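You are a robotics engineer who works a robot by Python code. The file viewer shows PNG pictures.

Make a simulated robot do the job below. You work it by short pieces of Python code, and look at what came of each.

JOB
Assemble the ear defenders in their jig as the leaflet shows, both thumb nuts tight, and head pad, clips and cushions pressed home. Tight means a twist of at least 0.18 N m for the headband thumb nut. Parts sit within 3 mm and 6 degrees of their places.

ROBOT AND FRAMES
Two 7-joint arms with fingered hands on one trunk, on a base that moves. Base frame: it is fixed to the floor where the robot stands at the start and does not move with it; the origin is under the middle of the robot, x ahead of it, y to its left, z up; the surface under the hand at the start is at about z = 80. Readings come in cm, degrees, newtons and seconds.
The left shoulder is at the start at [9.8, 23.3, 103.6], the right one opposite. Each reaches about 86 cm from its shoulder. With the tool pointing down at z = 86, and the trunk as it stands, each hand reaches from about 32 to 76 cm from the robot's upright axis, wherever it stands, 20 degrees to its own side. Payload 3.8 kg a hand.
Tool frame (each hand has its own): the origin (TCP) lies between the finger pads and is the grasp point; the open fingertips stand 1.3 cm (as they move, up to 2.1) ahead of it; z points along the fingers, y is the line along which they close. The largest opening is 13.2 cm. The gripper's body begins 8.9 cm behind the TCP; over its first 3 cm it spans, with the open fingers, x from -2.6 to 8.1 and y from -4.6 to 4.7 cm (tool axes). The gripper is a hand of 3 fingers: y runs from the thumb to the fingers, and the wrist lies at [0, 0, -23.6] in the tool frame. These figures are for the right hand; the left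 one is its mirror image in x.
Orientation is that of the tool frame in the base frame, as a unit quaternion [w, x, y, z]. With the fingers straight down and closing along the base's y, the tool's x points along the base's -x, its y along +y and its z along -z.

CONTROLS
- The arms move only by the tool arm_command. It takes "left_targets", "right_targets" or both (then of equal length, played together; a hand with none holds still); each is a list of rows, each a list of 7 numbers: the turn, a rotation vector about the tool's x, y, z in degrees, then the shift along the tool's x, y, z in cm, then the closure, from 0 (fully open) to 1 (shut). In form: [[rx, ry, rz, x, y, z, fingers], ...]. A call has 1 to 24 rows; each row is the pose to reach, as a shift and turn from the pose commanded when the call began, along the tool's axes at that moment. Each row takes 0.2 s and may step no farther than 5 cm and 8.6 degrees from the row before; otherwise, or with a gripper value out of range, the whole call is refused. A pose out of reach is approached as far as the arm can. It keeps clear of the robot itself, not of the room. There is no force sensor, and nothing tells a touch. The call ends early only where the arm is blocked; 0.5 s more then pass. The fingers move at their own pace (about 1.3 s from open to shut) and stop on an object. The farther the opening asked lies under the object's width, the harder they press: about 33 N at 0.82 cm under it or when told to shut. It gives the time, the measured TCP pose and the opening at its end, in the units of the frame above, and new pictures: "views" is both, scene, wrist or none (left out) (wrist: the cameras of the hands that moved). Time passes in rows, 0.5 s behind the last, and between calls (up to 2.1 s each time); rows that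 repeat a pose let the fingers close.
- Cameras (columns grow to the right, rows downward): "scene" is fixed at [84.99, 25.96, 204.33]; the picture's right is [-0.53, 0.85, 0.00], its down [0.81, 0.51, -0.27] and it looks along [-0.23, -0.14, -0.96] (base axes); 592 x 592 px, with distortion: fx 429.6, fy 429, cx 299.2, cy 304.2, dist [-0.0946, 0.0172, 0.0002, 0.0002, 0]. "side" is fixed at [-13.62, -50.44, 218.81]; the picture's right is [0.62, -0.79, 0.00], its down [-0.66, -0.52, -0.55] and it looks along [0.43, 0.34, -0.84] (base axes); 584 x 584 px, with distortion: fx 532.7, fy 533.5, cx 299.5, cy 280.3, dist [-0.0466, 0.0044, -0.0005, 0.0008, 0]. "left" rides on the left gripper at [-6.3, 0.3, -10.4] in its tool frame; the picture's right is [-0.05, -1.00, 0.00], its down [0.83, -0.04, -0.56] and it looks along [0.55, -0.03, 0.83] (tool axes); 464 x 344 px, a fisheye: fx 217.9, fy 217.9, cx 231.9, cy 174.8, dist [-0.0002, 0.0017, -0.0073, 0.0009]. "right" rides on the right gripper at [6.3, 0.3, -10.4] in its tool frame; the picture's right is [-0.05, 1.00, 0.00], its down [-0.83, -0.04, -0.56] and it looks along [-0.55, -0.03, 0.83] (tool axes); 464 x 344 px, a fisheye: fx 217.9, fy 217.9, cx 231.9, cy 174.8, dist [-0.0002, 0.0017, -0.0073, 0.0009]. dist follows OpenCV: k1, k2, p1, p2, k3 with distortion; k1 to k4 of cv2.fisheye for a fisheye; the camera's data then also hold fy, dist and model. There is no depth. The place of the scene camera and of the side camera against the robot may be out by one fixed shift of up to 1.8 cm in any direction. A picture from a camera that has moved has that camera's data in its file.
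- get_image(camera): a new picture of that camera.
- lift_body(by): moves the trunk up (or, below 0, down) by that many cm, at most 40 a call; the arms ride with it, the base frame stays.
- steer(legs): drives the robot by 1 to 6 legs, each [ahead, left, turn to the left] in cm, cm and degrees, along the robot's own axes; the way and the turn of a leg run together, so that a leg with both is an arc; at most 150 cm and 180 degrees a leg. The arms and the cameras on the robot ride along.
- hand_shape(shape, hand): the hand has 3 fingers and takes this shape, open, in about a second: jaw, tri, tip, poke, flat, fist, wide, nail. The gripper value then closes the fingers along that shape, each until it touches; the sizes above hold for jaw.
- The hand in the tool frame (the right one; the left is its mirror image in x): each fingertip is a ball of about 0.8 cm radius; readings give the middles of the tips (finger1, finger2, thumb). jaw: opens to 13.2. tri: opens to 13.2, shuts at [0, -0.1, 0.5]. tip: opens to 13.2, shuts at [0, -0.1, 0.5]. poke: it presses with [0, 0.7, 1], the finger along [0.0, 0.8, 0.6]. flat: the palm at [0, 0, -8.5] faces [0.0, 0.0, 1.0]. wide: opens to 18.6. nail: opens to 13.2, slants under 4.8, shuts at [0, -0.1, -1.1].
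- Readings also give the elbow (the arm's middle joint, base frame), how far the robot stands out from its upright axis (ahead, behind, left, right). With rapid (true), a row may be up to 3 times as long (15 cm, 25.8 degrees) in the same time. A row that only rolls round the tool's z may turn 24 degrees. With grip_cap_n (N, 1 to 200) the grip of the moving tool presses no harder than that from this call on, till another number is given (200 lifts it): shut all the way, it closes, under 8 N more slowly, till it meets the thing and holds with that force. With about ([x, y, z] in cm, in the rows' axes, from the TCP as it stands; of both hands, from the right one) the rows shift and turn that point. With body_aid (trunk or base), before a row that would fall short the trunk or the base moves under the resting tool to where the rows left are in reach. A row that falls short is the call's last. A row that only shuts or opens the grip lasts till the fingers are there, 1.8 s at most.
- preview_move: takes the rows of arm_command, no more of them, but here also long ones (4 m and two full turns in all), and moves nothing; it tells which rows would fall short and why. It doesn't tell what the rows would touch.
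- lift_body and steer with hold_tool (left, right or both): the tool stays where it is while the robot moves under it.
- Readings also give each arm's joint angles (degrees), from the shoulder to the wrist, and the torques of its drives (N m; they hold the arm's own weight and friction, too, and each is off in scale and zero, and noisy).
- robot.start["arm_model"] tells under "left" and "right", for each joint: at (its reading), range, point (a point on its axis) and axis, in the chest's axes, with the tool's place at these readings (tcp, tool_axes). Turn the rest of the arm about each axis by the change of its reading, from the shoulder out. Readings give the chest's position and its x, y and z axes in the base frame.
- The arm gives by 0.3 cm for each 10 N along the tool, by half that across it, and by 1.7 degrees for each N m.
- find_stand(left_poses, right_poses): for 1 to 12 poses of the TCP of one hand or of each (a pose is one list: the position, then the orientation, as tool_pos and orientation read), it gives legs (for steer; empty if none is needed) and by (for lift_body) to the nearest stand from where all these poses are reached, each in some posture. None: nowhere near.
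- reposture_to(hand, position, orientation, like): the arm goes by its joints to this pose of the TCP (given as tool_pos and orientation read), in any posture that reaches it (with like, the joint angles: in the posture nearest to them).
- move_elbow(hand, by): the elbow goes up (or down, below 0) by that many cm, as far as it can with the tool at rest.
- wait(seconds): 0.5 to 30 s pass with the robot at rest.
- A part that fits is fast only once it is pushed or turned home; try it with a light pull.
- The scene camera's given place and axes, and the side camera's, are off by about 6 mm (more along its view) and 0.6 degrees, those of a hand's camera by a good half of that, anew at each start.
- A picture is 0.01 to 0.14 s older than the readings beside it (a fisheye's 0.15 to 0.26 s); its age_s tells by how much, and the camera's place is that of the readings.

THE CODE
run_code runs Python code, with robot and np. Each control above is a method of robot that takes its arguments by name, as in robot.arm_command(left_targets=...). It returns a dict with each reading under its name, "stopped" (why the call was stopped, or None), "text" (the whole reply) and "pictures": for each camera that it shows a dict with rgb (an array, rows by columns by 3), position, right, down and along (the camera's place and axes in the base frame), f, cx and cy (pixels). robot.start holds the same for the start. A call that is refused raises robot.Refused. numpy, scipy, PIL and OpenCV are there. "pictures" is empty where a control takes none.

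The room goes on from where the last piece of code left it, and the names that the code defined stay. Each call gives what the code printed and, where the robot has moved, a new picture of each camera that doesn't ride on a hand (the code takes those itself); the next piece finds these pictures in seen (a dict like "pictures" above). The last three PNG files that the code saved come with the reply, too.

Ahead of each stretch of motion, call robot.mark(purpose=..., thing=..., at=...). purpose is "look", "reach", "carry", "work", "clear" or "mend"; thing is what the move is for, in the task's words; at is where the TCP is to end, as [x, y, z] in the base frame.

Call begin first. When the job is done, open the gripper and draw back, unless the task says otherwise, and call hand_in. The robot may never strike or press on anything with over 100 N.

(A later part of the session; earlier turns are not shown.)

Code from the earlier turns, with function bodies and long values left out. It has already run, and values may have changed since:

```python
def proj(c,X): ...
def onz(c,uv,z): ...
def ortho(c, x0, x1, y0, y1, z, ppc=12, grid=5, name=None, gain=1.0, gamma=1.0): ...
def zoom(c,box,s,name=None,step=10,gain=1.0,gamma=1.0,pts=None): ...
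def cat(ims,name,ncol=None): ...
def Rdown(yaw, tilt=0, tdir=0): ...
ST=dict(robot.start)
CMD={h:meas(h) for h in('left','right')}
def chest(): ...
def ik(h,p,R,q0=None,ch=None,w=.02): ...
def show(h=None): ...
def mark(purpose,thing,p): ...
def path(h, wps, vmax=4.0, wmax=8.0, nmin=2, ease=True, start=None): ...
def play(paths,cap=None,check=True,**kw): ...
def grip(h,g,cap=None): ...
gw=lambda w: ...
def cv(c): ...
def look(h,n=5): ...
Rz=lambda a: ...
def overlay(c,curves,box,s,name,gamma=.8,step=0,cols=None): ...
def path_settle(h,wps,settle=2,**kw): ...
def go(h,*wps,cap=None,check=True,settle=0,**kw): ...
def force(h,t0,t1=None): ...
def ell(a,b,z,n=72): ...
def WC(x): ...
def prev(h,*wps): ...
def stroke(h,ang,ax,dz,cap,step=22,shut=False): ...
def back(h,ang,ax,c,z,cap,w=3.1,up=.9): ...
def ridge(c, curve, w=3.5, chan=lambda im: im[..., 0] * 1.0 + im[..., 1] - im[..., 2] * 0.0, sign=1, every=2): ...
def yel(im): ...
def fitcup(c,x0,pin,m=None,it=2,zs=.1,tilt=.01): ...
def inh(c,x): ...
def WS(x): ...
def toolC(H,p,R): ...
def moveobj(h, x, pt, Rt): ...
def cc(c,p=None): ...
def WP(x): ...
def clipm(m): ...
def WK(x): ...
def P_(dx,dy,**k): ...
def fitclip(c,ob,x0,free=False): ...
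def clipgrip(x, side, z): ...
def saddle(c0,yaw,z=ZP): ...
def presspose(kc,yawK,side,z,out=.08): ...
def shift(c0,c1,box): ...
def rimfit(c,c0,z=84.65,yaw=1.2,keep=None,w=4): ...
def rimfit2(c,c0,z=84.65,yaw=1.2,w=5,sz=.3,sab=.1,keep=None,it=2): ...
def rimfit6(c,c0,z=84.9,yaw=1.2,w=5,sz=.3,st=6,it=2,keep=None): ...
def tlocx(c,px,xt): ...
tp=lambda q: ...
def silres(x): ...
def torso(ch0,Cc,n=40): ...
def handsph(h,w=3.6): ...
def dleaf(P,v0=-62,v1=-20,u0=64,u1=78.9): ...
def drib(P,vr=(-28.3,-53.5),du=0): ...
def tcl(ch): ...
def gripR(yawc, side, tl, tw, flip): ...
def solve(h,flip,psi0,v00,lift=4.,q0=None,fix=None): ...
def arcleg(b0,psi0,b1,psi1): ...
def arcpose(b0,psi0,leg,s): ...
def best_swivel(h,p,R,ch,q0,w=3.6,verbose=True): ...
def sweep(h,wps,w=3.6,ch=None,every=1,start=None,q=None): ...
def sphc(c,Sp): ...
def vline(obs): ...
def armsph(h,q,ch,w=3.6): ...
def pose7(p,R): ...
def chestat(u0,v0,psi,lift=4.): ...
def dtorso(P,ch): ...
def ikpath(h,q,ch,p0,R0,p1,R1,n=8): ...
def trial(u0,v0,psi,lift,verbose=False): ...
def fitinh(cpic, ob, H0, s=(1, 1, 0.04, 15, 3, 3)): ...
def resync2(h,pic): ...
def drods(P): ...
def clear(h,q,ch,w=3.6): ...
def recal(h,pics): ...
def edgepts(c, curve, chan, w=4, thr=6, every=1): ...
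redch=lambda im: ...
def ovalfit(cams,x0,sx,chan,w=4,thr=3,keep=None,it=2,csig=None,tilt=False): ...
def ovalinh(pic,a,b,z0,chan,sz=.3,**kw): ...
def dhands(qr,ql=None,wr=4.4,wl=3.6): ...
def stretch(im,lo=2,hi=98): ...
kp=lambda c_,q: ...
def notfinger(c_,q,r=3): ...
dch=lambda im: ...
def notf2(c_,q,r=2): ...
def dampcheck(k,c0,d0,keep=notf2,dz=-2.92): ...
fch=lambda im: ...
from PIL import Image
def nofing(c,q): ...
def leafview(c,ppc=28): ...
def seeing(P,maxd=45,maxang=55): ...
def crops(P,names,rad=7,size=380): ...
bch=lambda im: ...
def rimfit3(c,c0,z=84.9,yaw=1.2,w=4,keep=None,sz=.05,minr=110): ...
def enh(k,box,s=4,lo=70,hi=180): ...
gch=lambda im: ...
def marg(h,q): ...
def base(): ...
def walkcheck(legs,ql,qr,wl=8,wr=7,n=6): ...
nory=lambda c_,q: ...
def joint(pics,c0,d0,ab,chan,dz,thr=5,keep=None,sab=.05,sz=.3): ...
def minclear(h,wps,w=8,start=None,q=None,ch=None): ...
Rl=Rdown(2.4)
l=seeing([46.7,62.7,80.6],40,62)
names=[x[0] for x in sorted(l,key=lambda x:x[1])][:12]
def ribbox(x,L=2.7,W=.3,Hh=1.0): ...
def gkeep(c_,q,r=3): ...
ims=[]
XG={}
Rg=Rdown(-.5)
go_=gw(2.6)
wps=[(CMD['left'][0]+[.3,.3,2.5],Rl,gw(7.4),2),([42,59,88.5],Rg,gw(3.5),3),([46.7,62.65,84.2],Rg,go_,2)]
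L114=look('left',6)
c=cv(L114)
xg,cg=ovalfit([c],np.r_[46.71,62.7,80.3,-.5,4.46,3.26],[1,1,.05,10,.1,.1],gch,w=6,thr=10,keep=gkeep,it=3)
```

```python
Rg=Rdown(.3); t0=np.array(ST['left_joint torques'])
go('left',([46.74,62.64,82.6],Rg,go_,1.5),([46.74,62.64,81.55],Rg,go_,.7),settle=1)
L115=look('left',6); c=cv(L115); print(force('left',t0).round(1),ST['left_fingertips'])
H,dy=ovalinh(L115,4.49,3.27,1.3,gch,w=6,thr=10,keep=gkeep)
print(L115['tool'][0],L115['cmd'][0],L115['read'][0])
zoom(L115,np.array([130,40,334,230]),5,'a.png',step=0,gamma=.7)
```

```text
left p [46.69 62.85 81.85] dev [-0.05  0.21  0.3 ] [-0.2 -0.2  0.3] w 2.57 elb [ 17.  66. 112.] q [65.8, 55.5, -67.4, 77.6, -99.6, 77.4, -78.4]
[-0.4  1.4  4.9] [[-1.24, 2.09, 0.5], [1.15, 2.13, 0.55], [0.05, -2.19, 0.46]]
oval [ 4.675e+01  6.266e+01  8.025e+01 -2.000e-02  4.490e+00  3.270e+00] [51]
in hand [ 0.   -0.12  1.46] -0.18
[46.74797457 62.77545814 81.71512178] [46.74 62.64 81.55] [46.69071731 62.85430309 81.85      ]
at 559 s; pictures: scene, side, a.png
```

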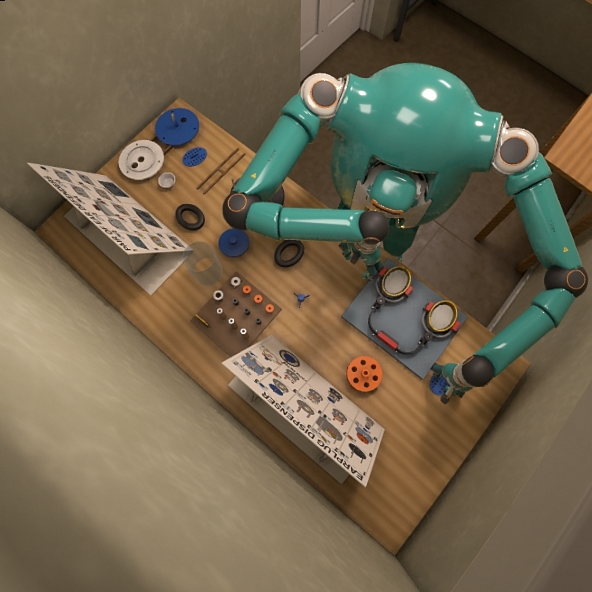

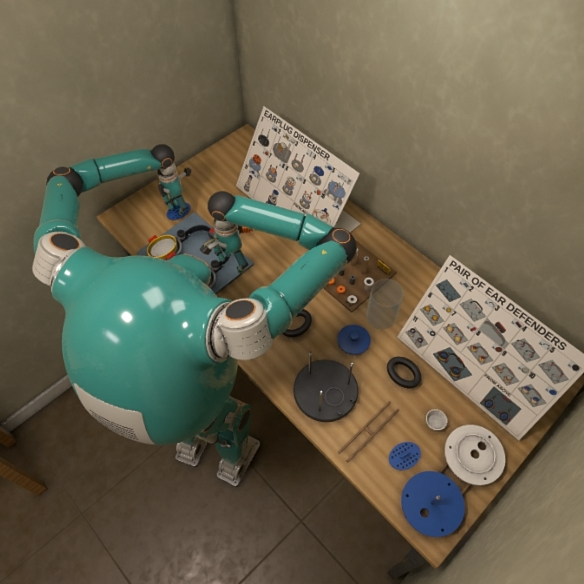

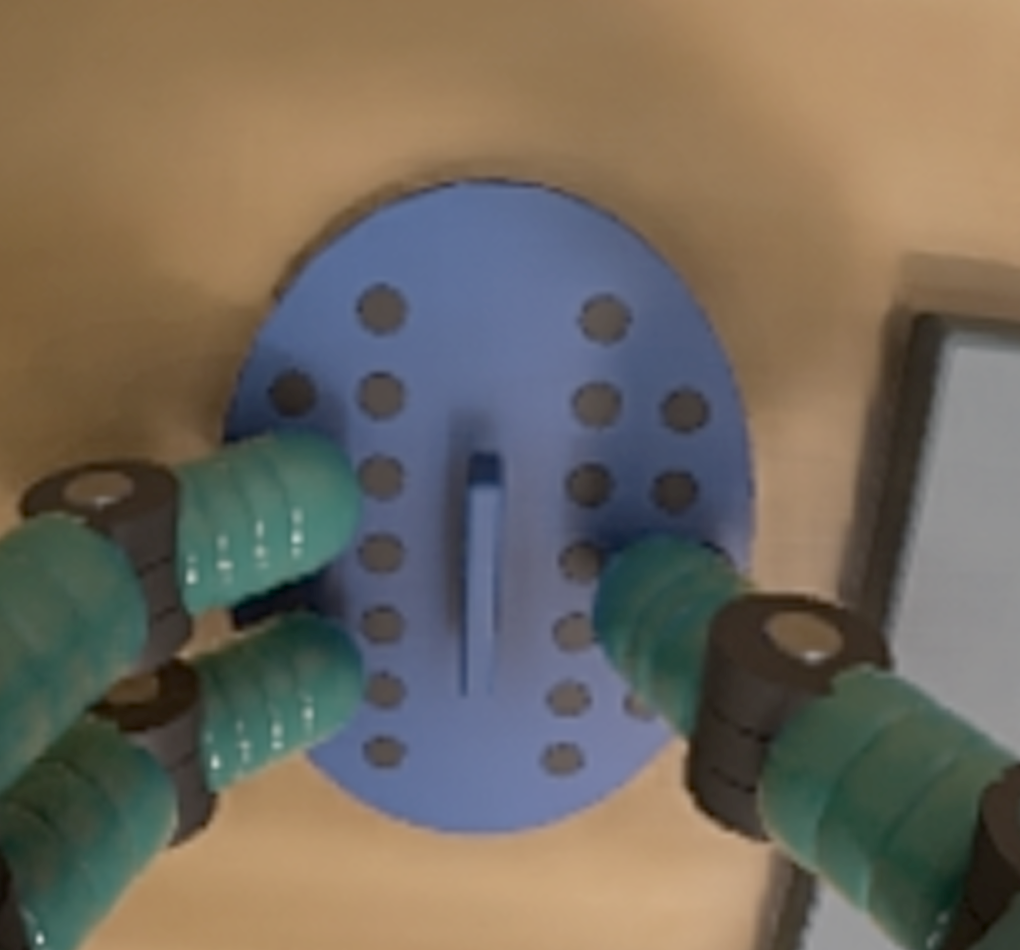

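```python
grip('left',1.0,10)
L116=look('left',4); print(force('left',t0).round(1))
mark('carry','grille',[32.65,50.85,85.2])
go('left',([46.74,62.64,83.6],Rg,1.0,.8),settle=1)
L117=look('left',6); print(ST['left_fingertips'])
p,R=L117['tool']; c=cv(L117)
xg,cg=ovalfit([c],np.r_[p+R@[0,0,1.45],0,4.49,3.27,0,0],[1,1,.5,10,.001,.001,10,10],gch,w=6,thr=10,keep=gkeep,it=3); print(R.T@(xg[:3]-p))
cat([zoom(k,np.array([130,40,334,230]),3.5,None,step=0,gamma=.7) for k in (L116,L117)],'a.png')
```

```text
left p [46.72 62.82 81.85] dev [-0.02  0.18  0.3 ] [-0.2 -0.2  0.3] w 1.38 elb [ 17.  66. 112.] q [65.8, 55.5, -67.3, 77.7, -99.5, 77.4, -78.4]
  tips [[-1.17, 1.44, 0.44], [1.13, 1.34, 0.43], [-0.04, -1.6, 0.52]]
[0.1 0.9 5.1]
left p [46.7  62.84 83.71] dev [-0.04  0.2   0.11] [-0.1 -0.2  0.3] w 0.27 elb [ 18.  66. 113.] q [67.1, 56.8, -66.7, 79.3, -98.6, 79.2, -77.8]
[[-1.23, 0.72, 0.42], [1.22, 0.73, 0.49], [-0.04, -1.06, 0.3]]
oval [46.83 62.44 82.19  0.4   4.49  3.27 -0.12 -0.3 ] [47]
[ 0.02990137 -0.22505184  1.39367133]
at 561 s; pictures: scene, side, a.png
```

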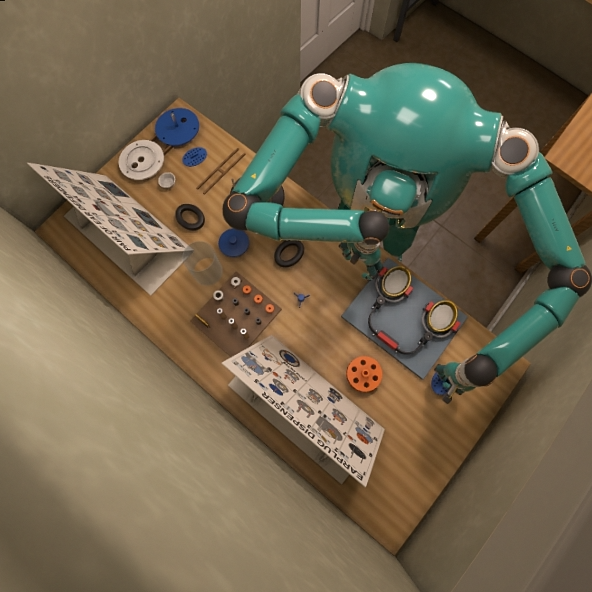

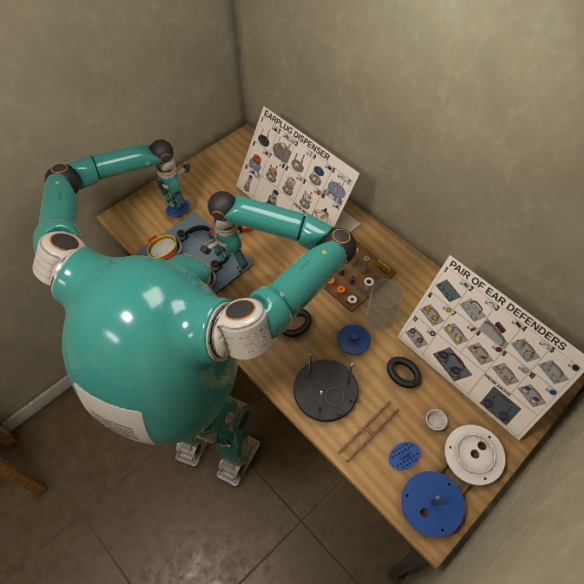

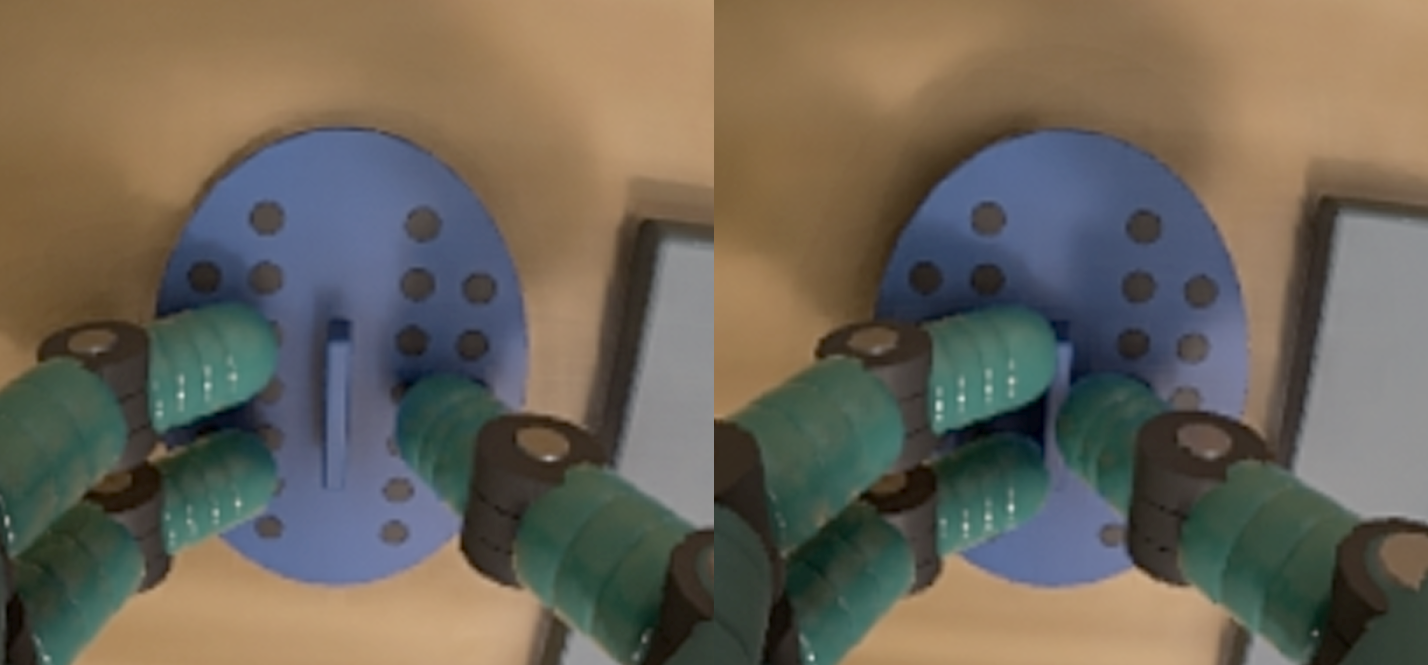

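```python
HG=np.array([0.03,-.225,1.39]); Rl=Rdown(1.3)
go('left',([45.5,61.6,87],Rg,1.,2),([37,54,88.3],Rl,1.,3),([32.68,51.05,87.2],Rl,1.,1.5),settle=1)
L118=look('left',8); c=cv(L118); p,R=L118['tool']
x_,cu,pts=rimfit3(c,[32.67,50.8],sz=.1); print(x_.round(2),len(pts))
xg,cg=ovalfit([c],np.r_[p+R@HG,1.3,4.49,3.27,0,0],[1,1,.1,10,.001,.001,5,5],gch,w=5,thr=10,keep=gkeep,it=3); print(R.T@(xg[:3]-p),(xg[:4]-x_).round(2))
print(L118['tool'][0],L118['cmd'][0],L118['read'][0])
overlay(c,[cu,cg],np.array([130,40,334,230]),5,'a.png',gamma=.7)
```

```text
left p [32.53 51.23 87.22] dev [-0.15  0.18  0.02] [0.  0.  0.2] w 0.27 elb [  9.  69. 116.] q [61.7, 72.9, -66.3, 126.0, -101.5, 80.6, -45.7]
[32.47 50.96 84.89  0.99] 25
oval [32.65 51.02 85.76 -0.23  4.49  3.27  1.71  0.48] [47]
[-0.08891536 -0.2433759   1.36120867] [ 0.18  0.06  0.87 -1.22]
[32.55696483 51.26545851 87.12354534] [32.68 51.05 87.2 ] [32.5336185 51.2326787 87.22     ]
at 563 s; pictures: scene, side, a.png
```

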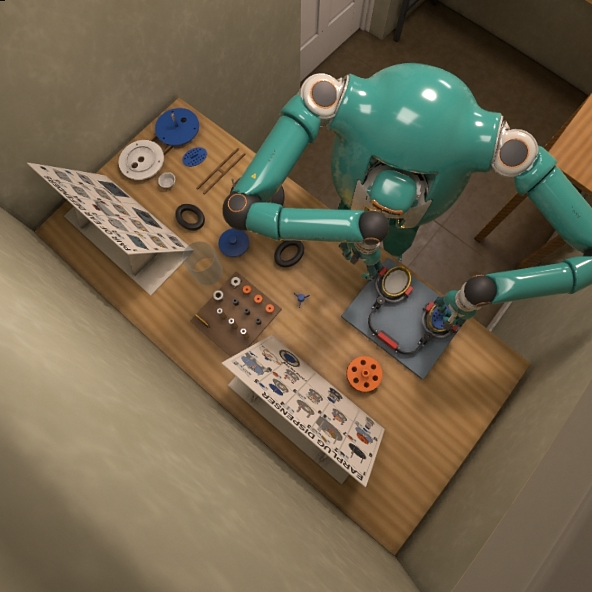

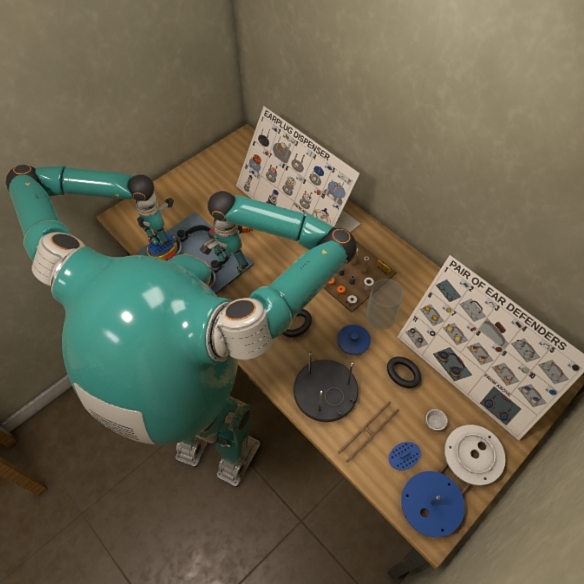

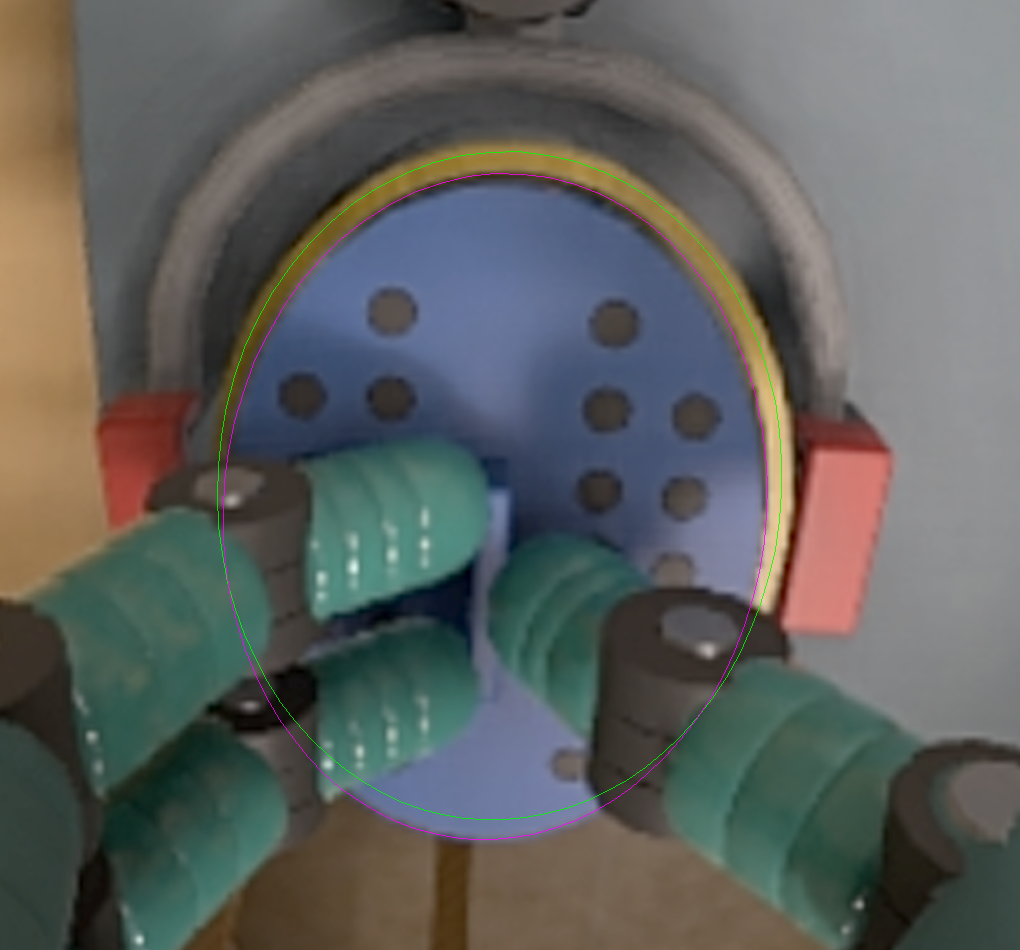

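```python
t0=np.array(ST['left_joint torques'])
pr=np.array([32.62,50.96,85.5])
go('left',(pr+[0,0,1.1],Rl,1.,.6),(pr,Rl,1.,.5),settle=1)
L119=look('left',8); c=cv(L119); p,R=L119['tool']; print(force('left',t0).round(1))
x_,cu,pts=rimfit3(c,[32.55,50.9],sz=.1); print(x_.round(2),len(pts),(p+R@HG-x_[:3]).round(2))
cg=ell(4.49,3.27,0)@Rz(np.degrees(np.arctan2(R[1,1],R[0,1]))-90).T+p+R@HG
cat([overlay(c,[cu,cg],np.array([150,40,314,230]),4,None,gamma=.7),zoom(c,np.array([150,40,314,230]),4,None,step=0,gamma=.7)],'a.png')
```

```text
left p [32.46 51.11 85.71] dev [-0.16  0.15  0.21] [-0.1  0.   0.2] w 0.26 elb [  9.  69. 115.] q [60.2, 71.8, -67.4, 125.0, -103.8, 79.5, -45.6]
[-0.4 -0.1  3. ]
[32.57 50.85 84.78  2.23] 48 [ 0.04 -0.01 -0.69]
at 564 s; pictures: scene, side, a.png
```

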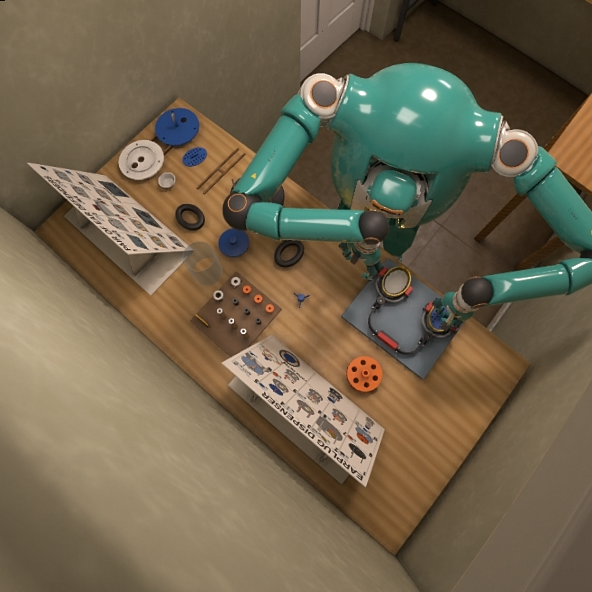

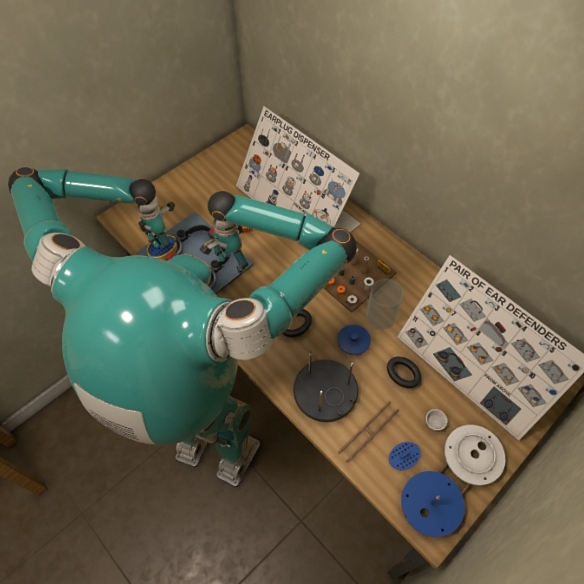

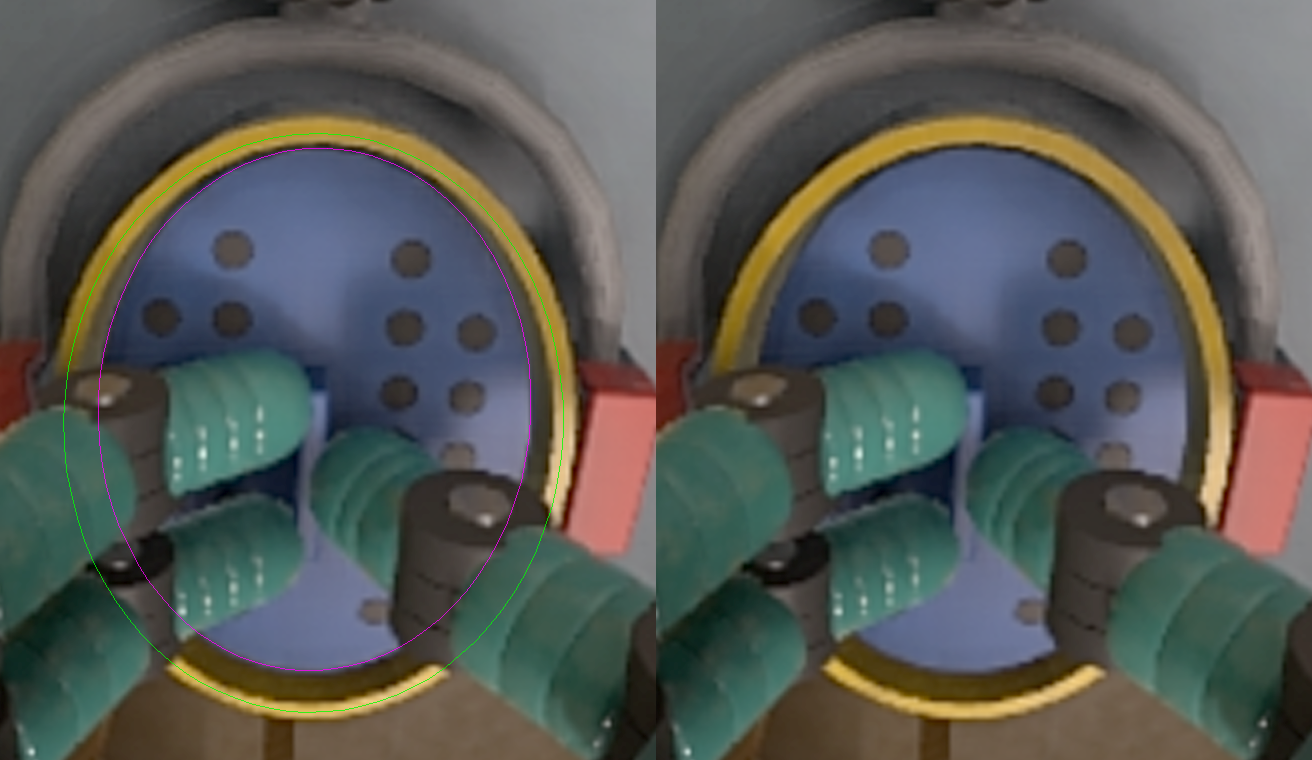

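```python
go('left',(pr+[0,0,-.3],Rl,1.,.3),settle=1)
L120=look('left',8); c=cv(L120); p,R=L120['tool']; print(force('left',t0).round(1),ST['left_fingertips'])
x_,cu,pts=rimfit3(c,[32.55,50.9],sz=.1); print(x_.round(2),len(pts),(p+R@HG-x_[:3]).round(2))
cat([zoom(k,np.array([150,40,314,230]),4,None,step=0,gamma=.7) for k in (L119,L120)],'a.png')
```

```text
left p [32.48 51.1  85.68] dev [-0.14  0.14  0.48] [-0.1 -0.1  0. ] w 0.29 elb [  9.  69. 115.] q [60.1, 71.7, -67.4, 125.1, -104.2, 79.5, -45.5]
[-1.6  0.1  9.3] [[-1.23, 0.72, 0.42], [1.22, 0.73, 0.49], [-0.04, -1.06, 0.3]]
[32.63 50.9  84.89  3.13] 44 [-0.03 -0.02 -0.84]
at 565 s; pictures: scene, side, a.png
```

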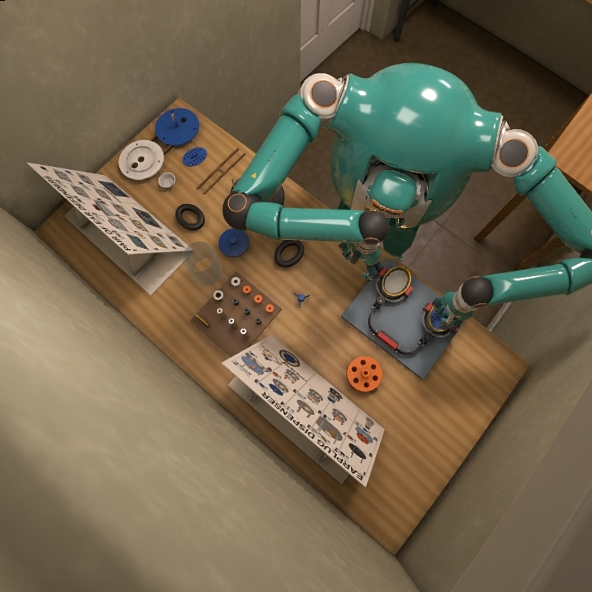

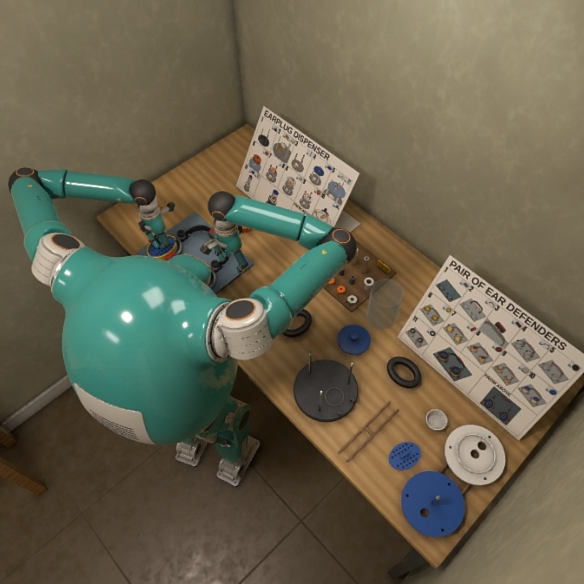

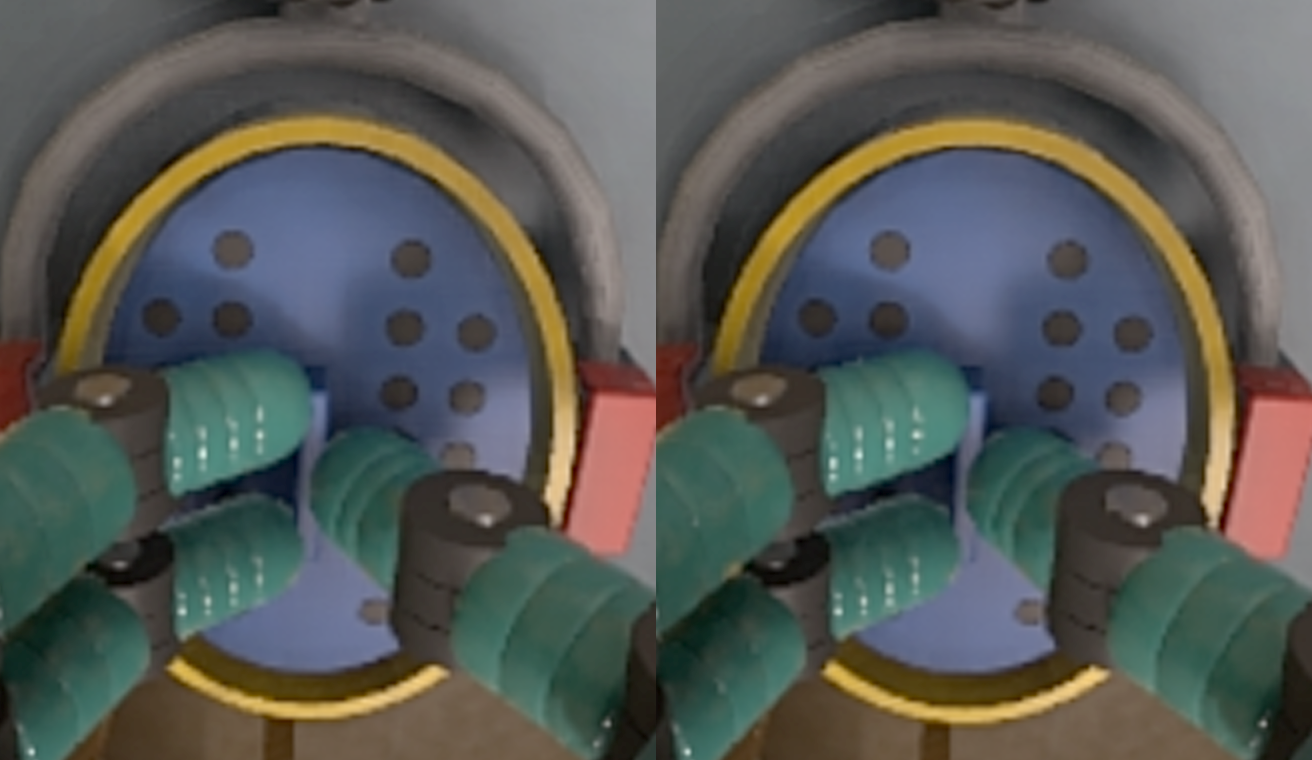

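```python
mark('clear','grille',[30,58,96])
go('left',(pr+[0,0,.12],Rl,1.,.4))
grip('left',gw(2.4))
go('left',(pr+[-.3,.2,2.5],Rl,gw(3),1.5),([29,53,91],Rl,gw(6),3),settle=1)
L121=look('left',8); c=cv(L121)
x_,cu,pts=rimfit3(c,[32.55,50.9],sz=.2); print(x_.round(2),len(pts))
g2=lambda im:im[...,2]
xg,cg=ovalfit([c],np.r_[x_[:2],x_[2]-.75,1.3,4.47,3.26,0,0],[1,1,.3,10,.01,.01,3,3],g2,w=4,thr=8,keep=gkeep,it=3); print((xg[:4]-x_).round(2))
cen=proj(c,x_[:3]); box=np.r_[cen-[90,90],cen+[90,90]].round()
cat([overlay(c,[cu,cg],box,4,None,gamma=.7),zoom(c,box,4,None,step=0,gamma=.7)],'a.png')
```

```text
left p [32.65 51.21 85.7 ] dev [0.03 0.25 0.08] [-0.1  0.   0. ] w 0.29 elb [  9.  69. 115.] q [60.2, 71.8, -67.3, 125.3, -103.9, 79.6, -45.4]
left p [32.53 50.97 85.65] dev [-0.09  0.01  0.03] [-0.1 -0.1  0. ] w 2.57 elb [  9.  69. 115.] q [60.1, 71.8, -67.3, 125.4, -104.1, 79.5, -45.2]
  tips [[-1.14, 2.07, 0.52], [1.23, 1.99, 0.41], [-0.01, -2.13, 0.43]]
left p [28.96 53.19 90.98] dev [-0.04  0.19 -0.02] [-0.1  0.   0. ] w 5.93 elb [  5.  70. 120.] q [61.2, 83.3, -62.3, 132.6, -95.6, 80.2, -48.5]
[32.49 50.95 84.97  1.39] 73
oval [32.51 50.96 84.2   1.46  4.47  3.26 -0.8  -0.36] [73]
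[ 0.02  0.01 -0.78  0.06]
at 570 s; pictures: scene, side, a.png
```

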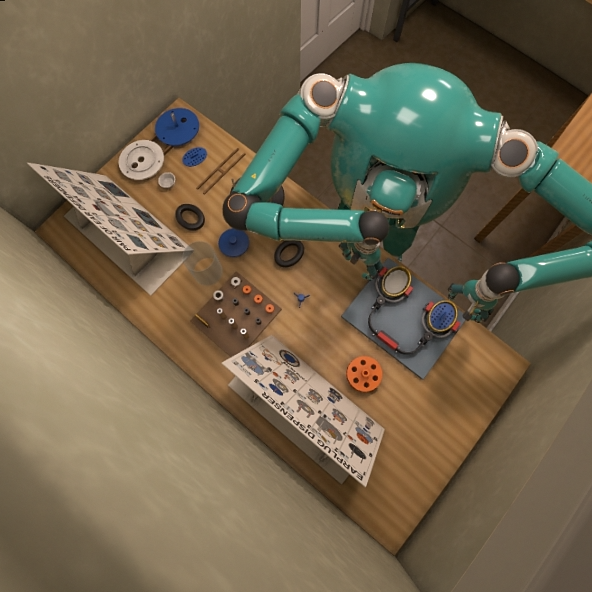

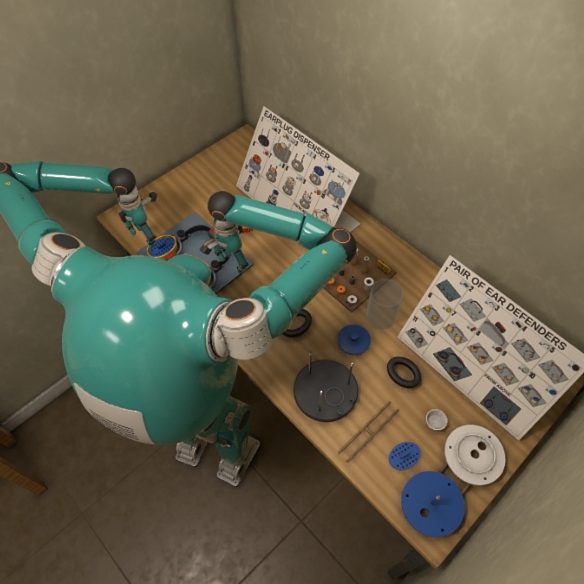

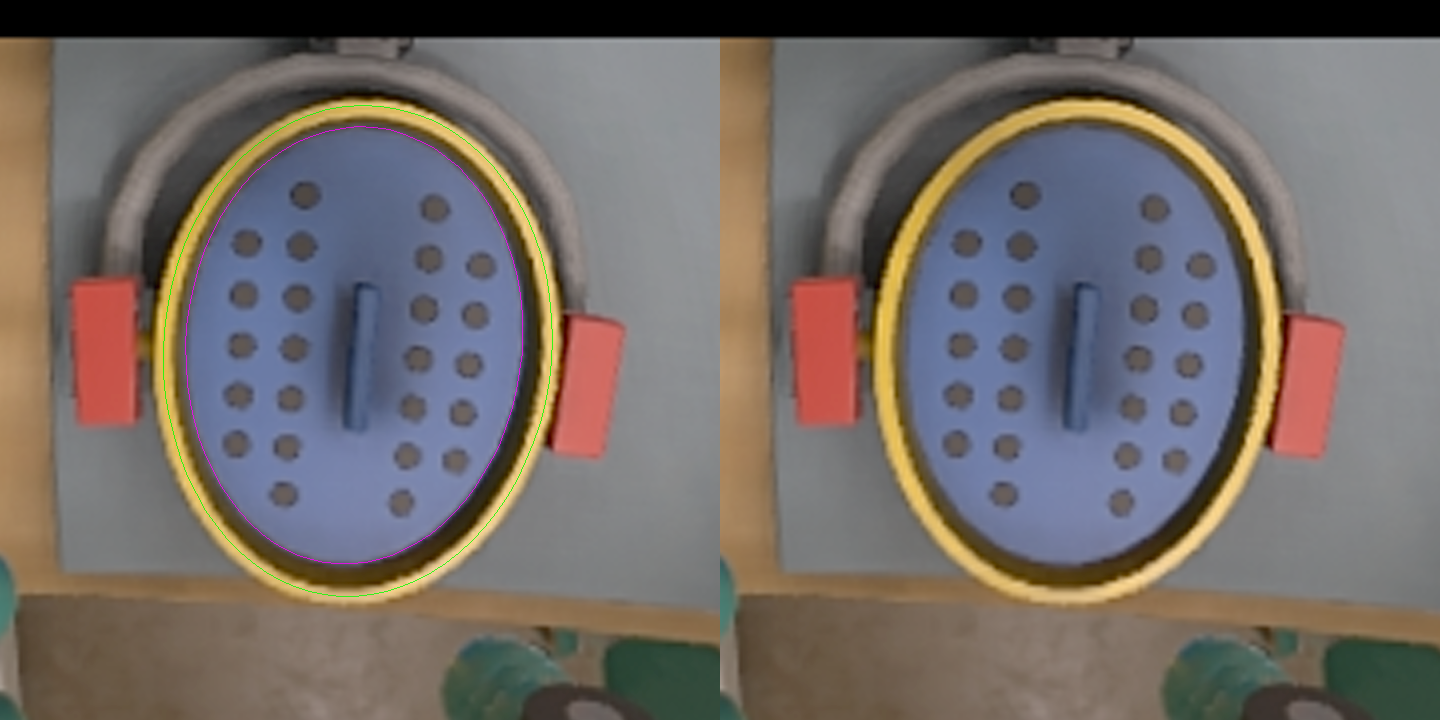

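```python
cl_=[(73,282),(133,280),(135,424),(80,425)]; cr_=[(570,316),(625,323),(602,458),(553,452)]
f_=lambda L:np.mean([onz(c,box[:2]+np.array(q)/4,84.55) for q in L],0)
a_,b_=f_(cl_),f_(cr_); print(a_.round(2),b_.round(2),((a_+b_)/2).round(2),x_.round(2))
for pp,yw in (([38,68,90],80),([42,68,88],70),([40,66,92],75)):
    ql=minclear('left',[([33,60,92],Rdown(yw/2)),(pp,Rdown(yw))],w=6)
    qr_,_,_=ik('right',np.array([32.6,50.9,86]),Rdown(1.2),np.array([90,0,-78,68,85,-84,20.]),chest()); print(dhands(qr_,ql,9,6))
resync2('right',look('right',2))
Rg=Rdown(-15.7)
wr_=[([50,8,93],Rdown(0),gw(4)),([54,-8,92],Rdown(0),go_),([51,-31,91],Rdown(-8),go_),([44,-41,88],Rg,go_),([39.7,-43.6,84.5],Rg,go_,2)]
sweep('right',wr_+[([39.7,-43.6,81.7],Rg,go_,2)],w=3,every=3); print(prev('right',*wr_,([39.7,-43.6,81.7],Rg,go_,2)))
```

```text
[32.29 55.71 84.55] [32.53 46.34 84.55] [32.41 51.03 84.55] [32.49 50.95 84.97  1.39]
{'side': (5.9, [35.0, 64.0, 91.0])} ikerr 0.0 q [ 64.  76. -62.  94. -92.  81.  -2.]
7.360904926925462
{'side': (6.0, [34.0, 62.0, 92.0])} ikerr 0.0 q [ 66.  68. -64.  84. -94.  82. -14.]
8.62954388465951
{'side': (6.0, [34.0, 61.0, 92.0])} ikerr 0.0 q [ 67.  73. -62.  94. -91.  85.  -3.]
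6.238824720590653
[41.9 22.  95.5] [ 78.  41. -63. 124.  85. -98.  32.] 0.0 el [ 55.  -5. 115.] {'leaf1': 24.6, 'leaf2': 28.2, 'rods': 18.0, 'wall': 32.2, 'side': 53.6, 'torso': 8.1}
[48.2 12.3 93.5] [ 69.  62. -60. 130.  84. -93.  15.] 0.0 el [ 53. -17. 116.] {'leaf1': 21.0, 'leaf2': 21.9, 'rods': 17.5, 'wall': 33.4, 'side': 45.0, 'torso': 12.6}
[52.2  1.6 92.5] [ 59.  83. -56. 131.  87. -83.  -5.] 0.0 el [ 47. -28. 120.] {'leaf1': 23.3, 'leaf2': 21.2, 'rods': 11.4, 'wall': 37.1, 'side': 34.6, 'torso': 18.1}
[54.  -9.8 91.9] [ 49. 105. -58. 129.  92. -68. -26.] 0.0 el [ 39. -33. 127.] {'leaf1': 14.6, 'leaf2': 26.6, 'rods': 6.9, 'wall': 35.4, 'side': 29.0, 'torso': 23.9}
[ 52.9 -21.6  91.5] [ 44. 122. -70. 124. 102. -52. -47.] 0.0 el [ 32. -34. 133.] {'leaf1': 7.4, 'leaf2': 36.4, 'rods': 6.0, 'wall': 36.5, 'side': 27.2, 'torso': 29.5}
[ 50.5 -32.5  90.8] [ 43. 129. -85. 115. 115. -43. -70.] 0.0 el [ 29. -34. 135.] {'leaf1': 6.1, 'leaf2': 46.8, 'rods': 8.0, 'wall': 38.9, 'side': 26.7, 'torso': 35.3}
[ 43.7 -41.2  87.8] [  46.  132. -106.  108.  127.  -34.  -90.] 0.0 el [ 27. -34. 135.] {'leaf1': 10.0, 'leaf2': 56.6, 'rods': 13.6, 'wall': 45.2, 'side': 19.5, 'torso': 38.1}
[ 39.7 -43.6  84.5] [  51.  130. -119.  106.  133.  -27. -100.] 0.0 el [ 27. -35. 134.] {'leaf1': 8.7, 'leaf2': 58.4, 'rods': 16.2, 'wall': 49.2, 'side': 17.1, 'torso': 38.3}
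every row is in reach
at 570 s; pictures: scene, side
```

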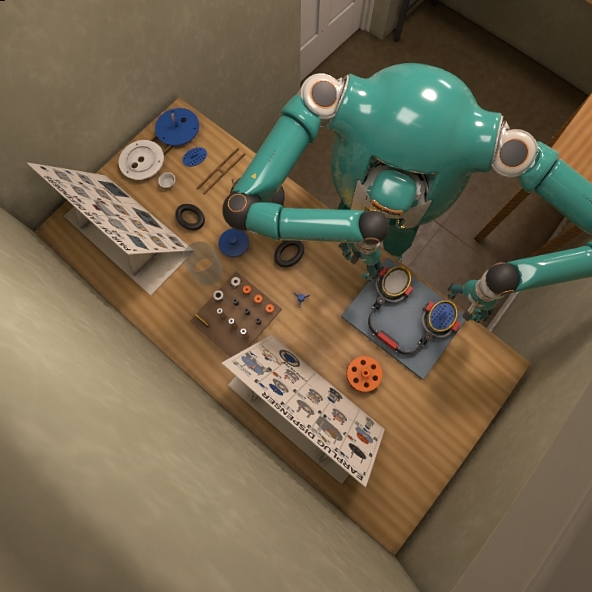

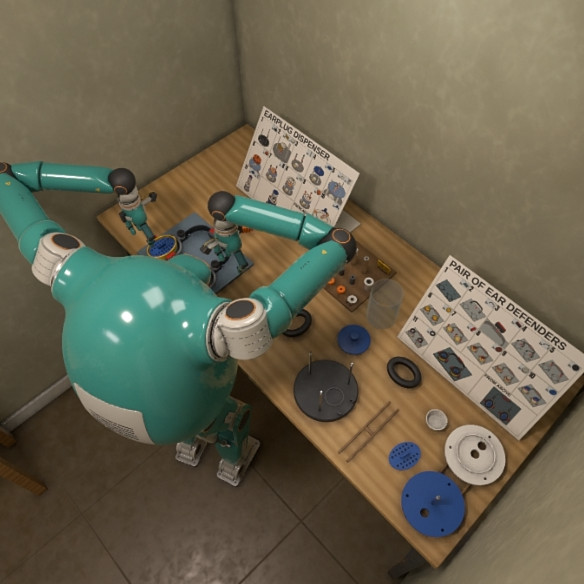

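```python
Sn=look('scene',12); Dn=look('side',12)
cat([ortho(cv(k),22,70,-67,15,80.5,ppc=14,gamma=.8) for k in (Sn,Dn)],'a.png',1)
```

```text
at 570 s; pictures: a.png
```

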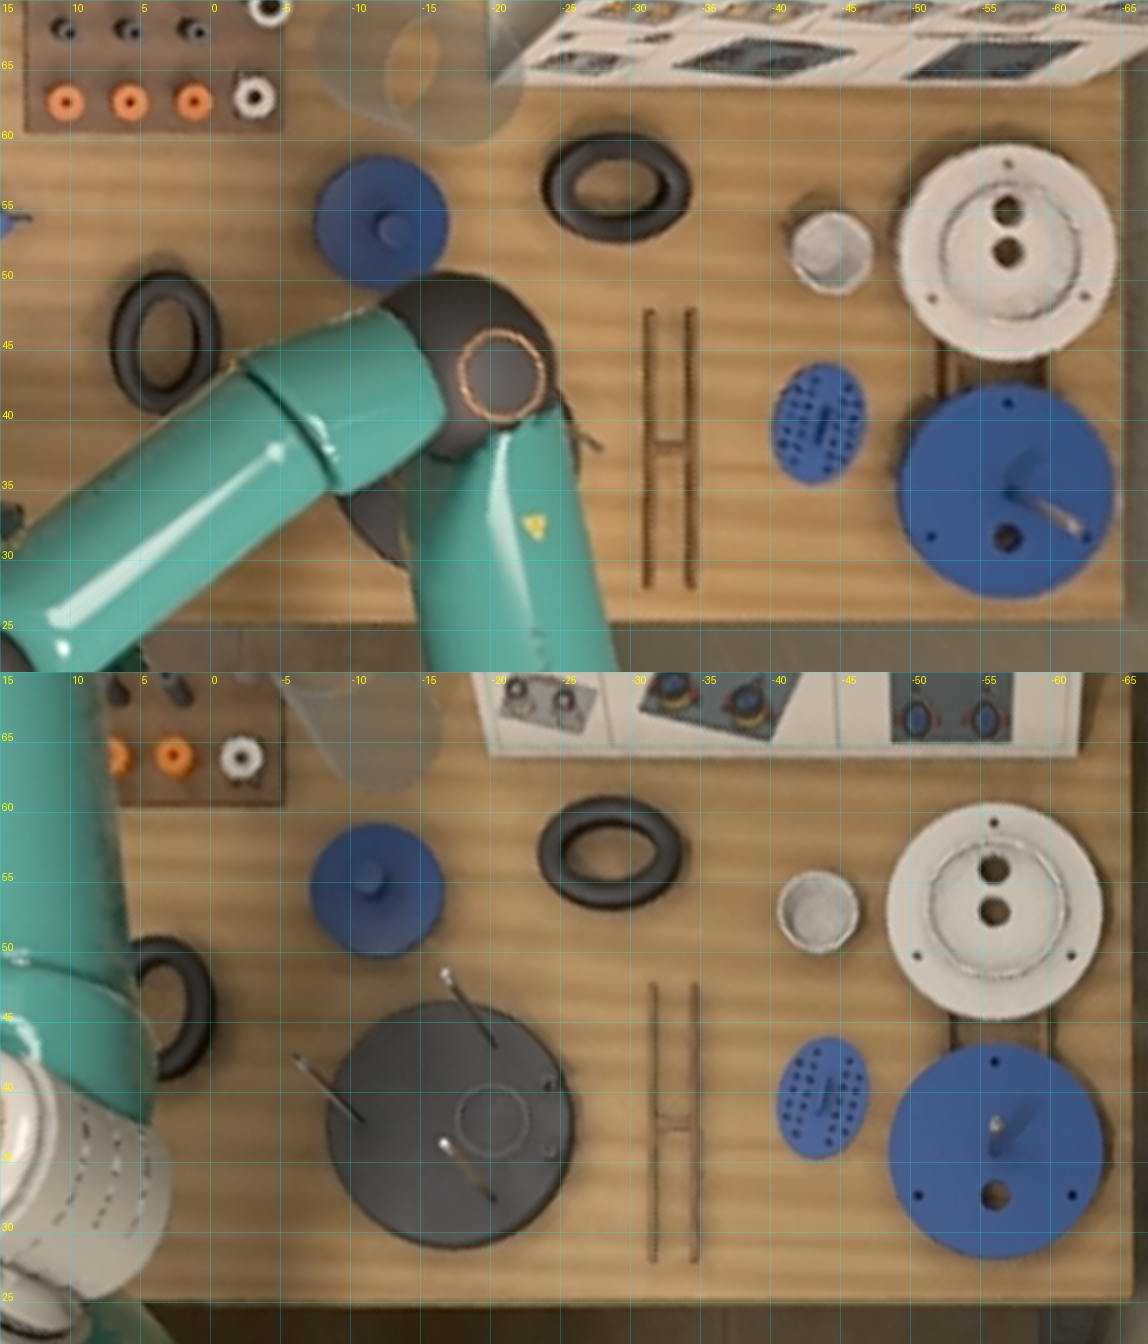

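```python
mark('reach','grille',[39.7,-43.6,81.7])
wl_=[([34,61,92],Rdown(35),gw(6)),([41,68.5,88],Rdown(72),gw(6))]
play({'right':path_settle('right',wr_,1),'left':path('left',wl_)}); show()
R114=look('right',6); c=cv(R114)
xg,cg=ovalfit([c],np.r_[39.64,-43.6,80.3,-14,4.49,3.27],[1,1,.3,10,.001,.001],gch,w=6,thr=10,keep=gkeep,it=3)
print(R114['tool'][0],R114['cmd'][0],R114['read'][0])
overlay(c,[cg]+ribbox(xg,2.8),np.array([130,40,334,230]),5,'a.png',gamma=.7)
L122=look('left',6); Image.fromarray(L122['rgb'].astype(np.uint8)).resize((928,688),Image.LANCZOS).save('b.png')
```

```text
left p [40.93 68.7  88.05] dev [-0.07  0.2   0.05] [0.1 0.2 0.1] w 5.94 elb [ 11.  69. 116.] q [65.0, 69.9, -63.6, 85.8, -93.1, 80.8, -12.3]
right p [ 39.64 -43.56  85.32] dev [-0.06  0.04  0.82] [-0.5 -0.5  0.1] w 2.53 elb [ 27. -35. 135.] q [48.4, 130.9, -117.2, 106.4, 135.5, -26.5, -102.9]
base [11.2 14.8] 15.2 chest [  9.2  13.9 118.6] [0.9577, 0.2669, -0.1078] [-48.4, -0.3] t 575.7
oval [ 39.61 -44.01  80.27 -14.11   4.49   3.27] [52]
[ 39.67972528 -43.59998613  85.1423959 ] [ 39.7 -43.6  84.5] [ 39.63661728 -43.55658814  85.32      ]
at 576 s; pictures: scene, side, a.png, b.png
```

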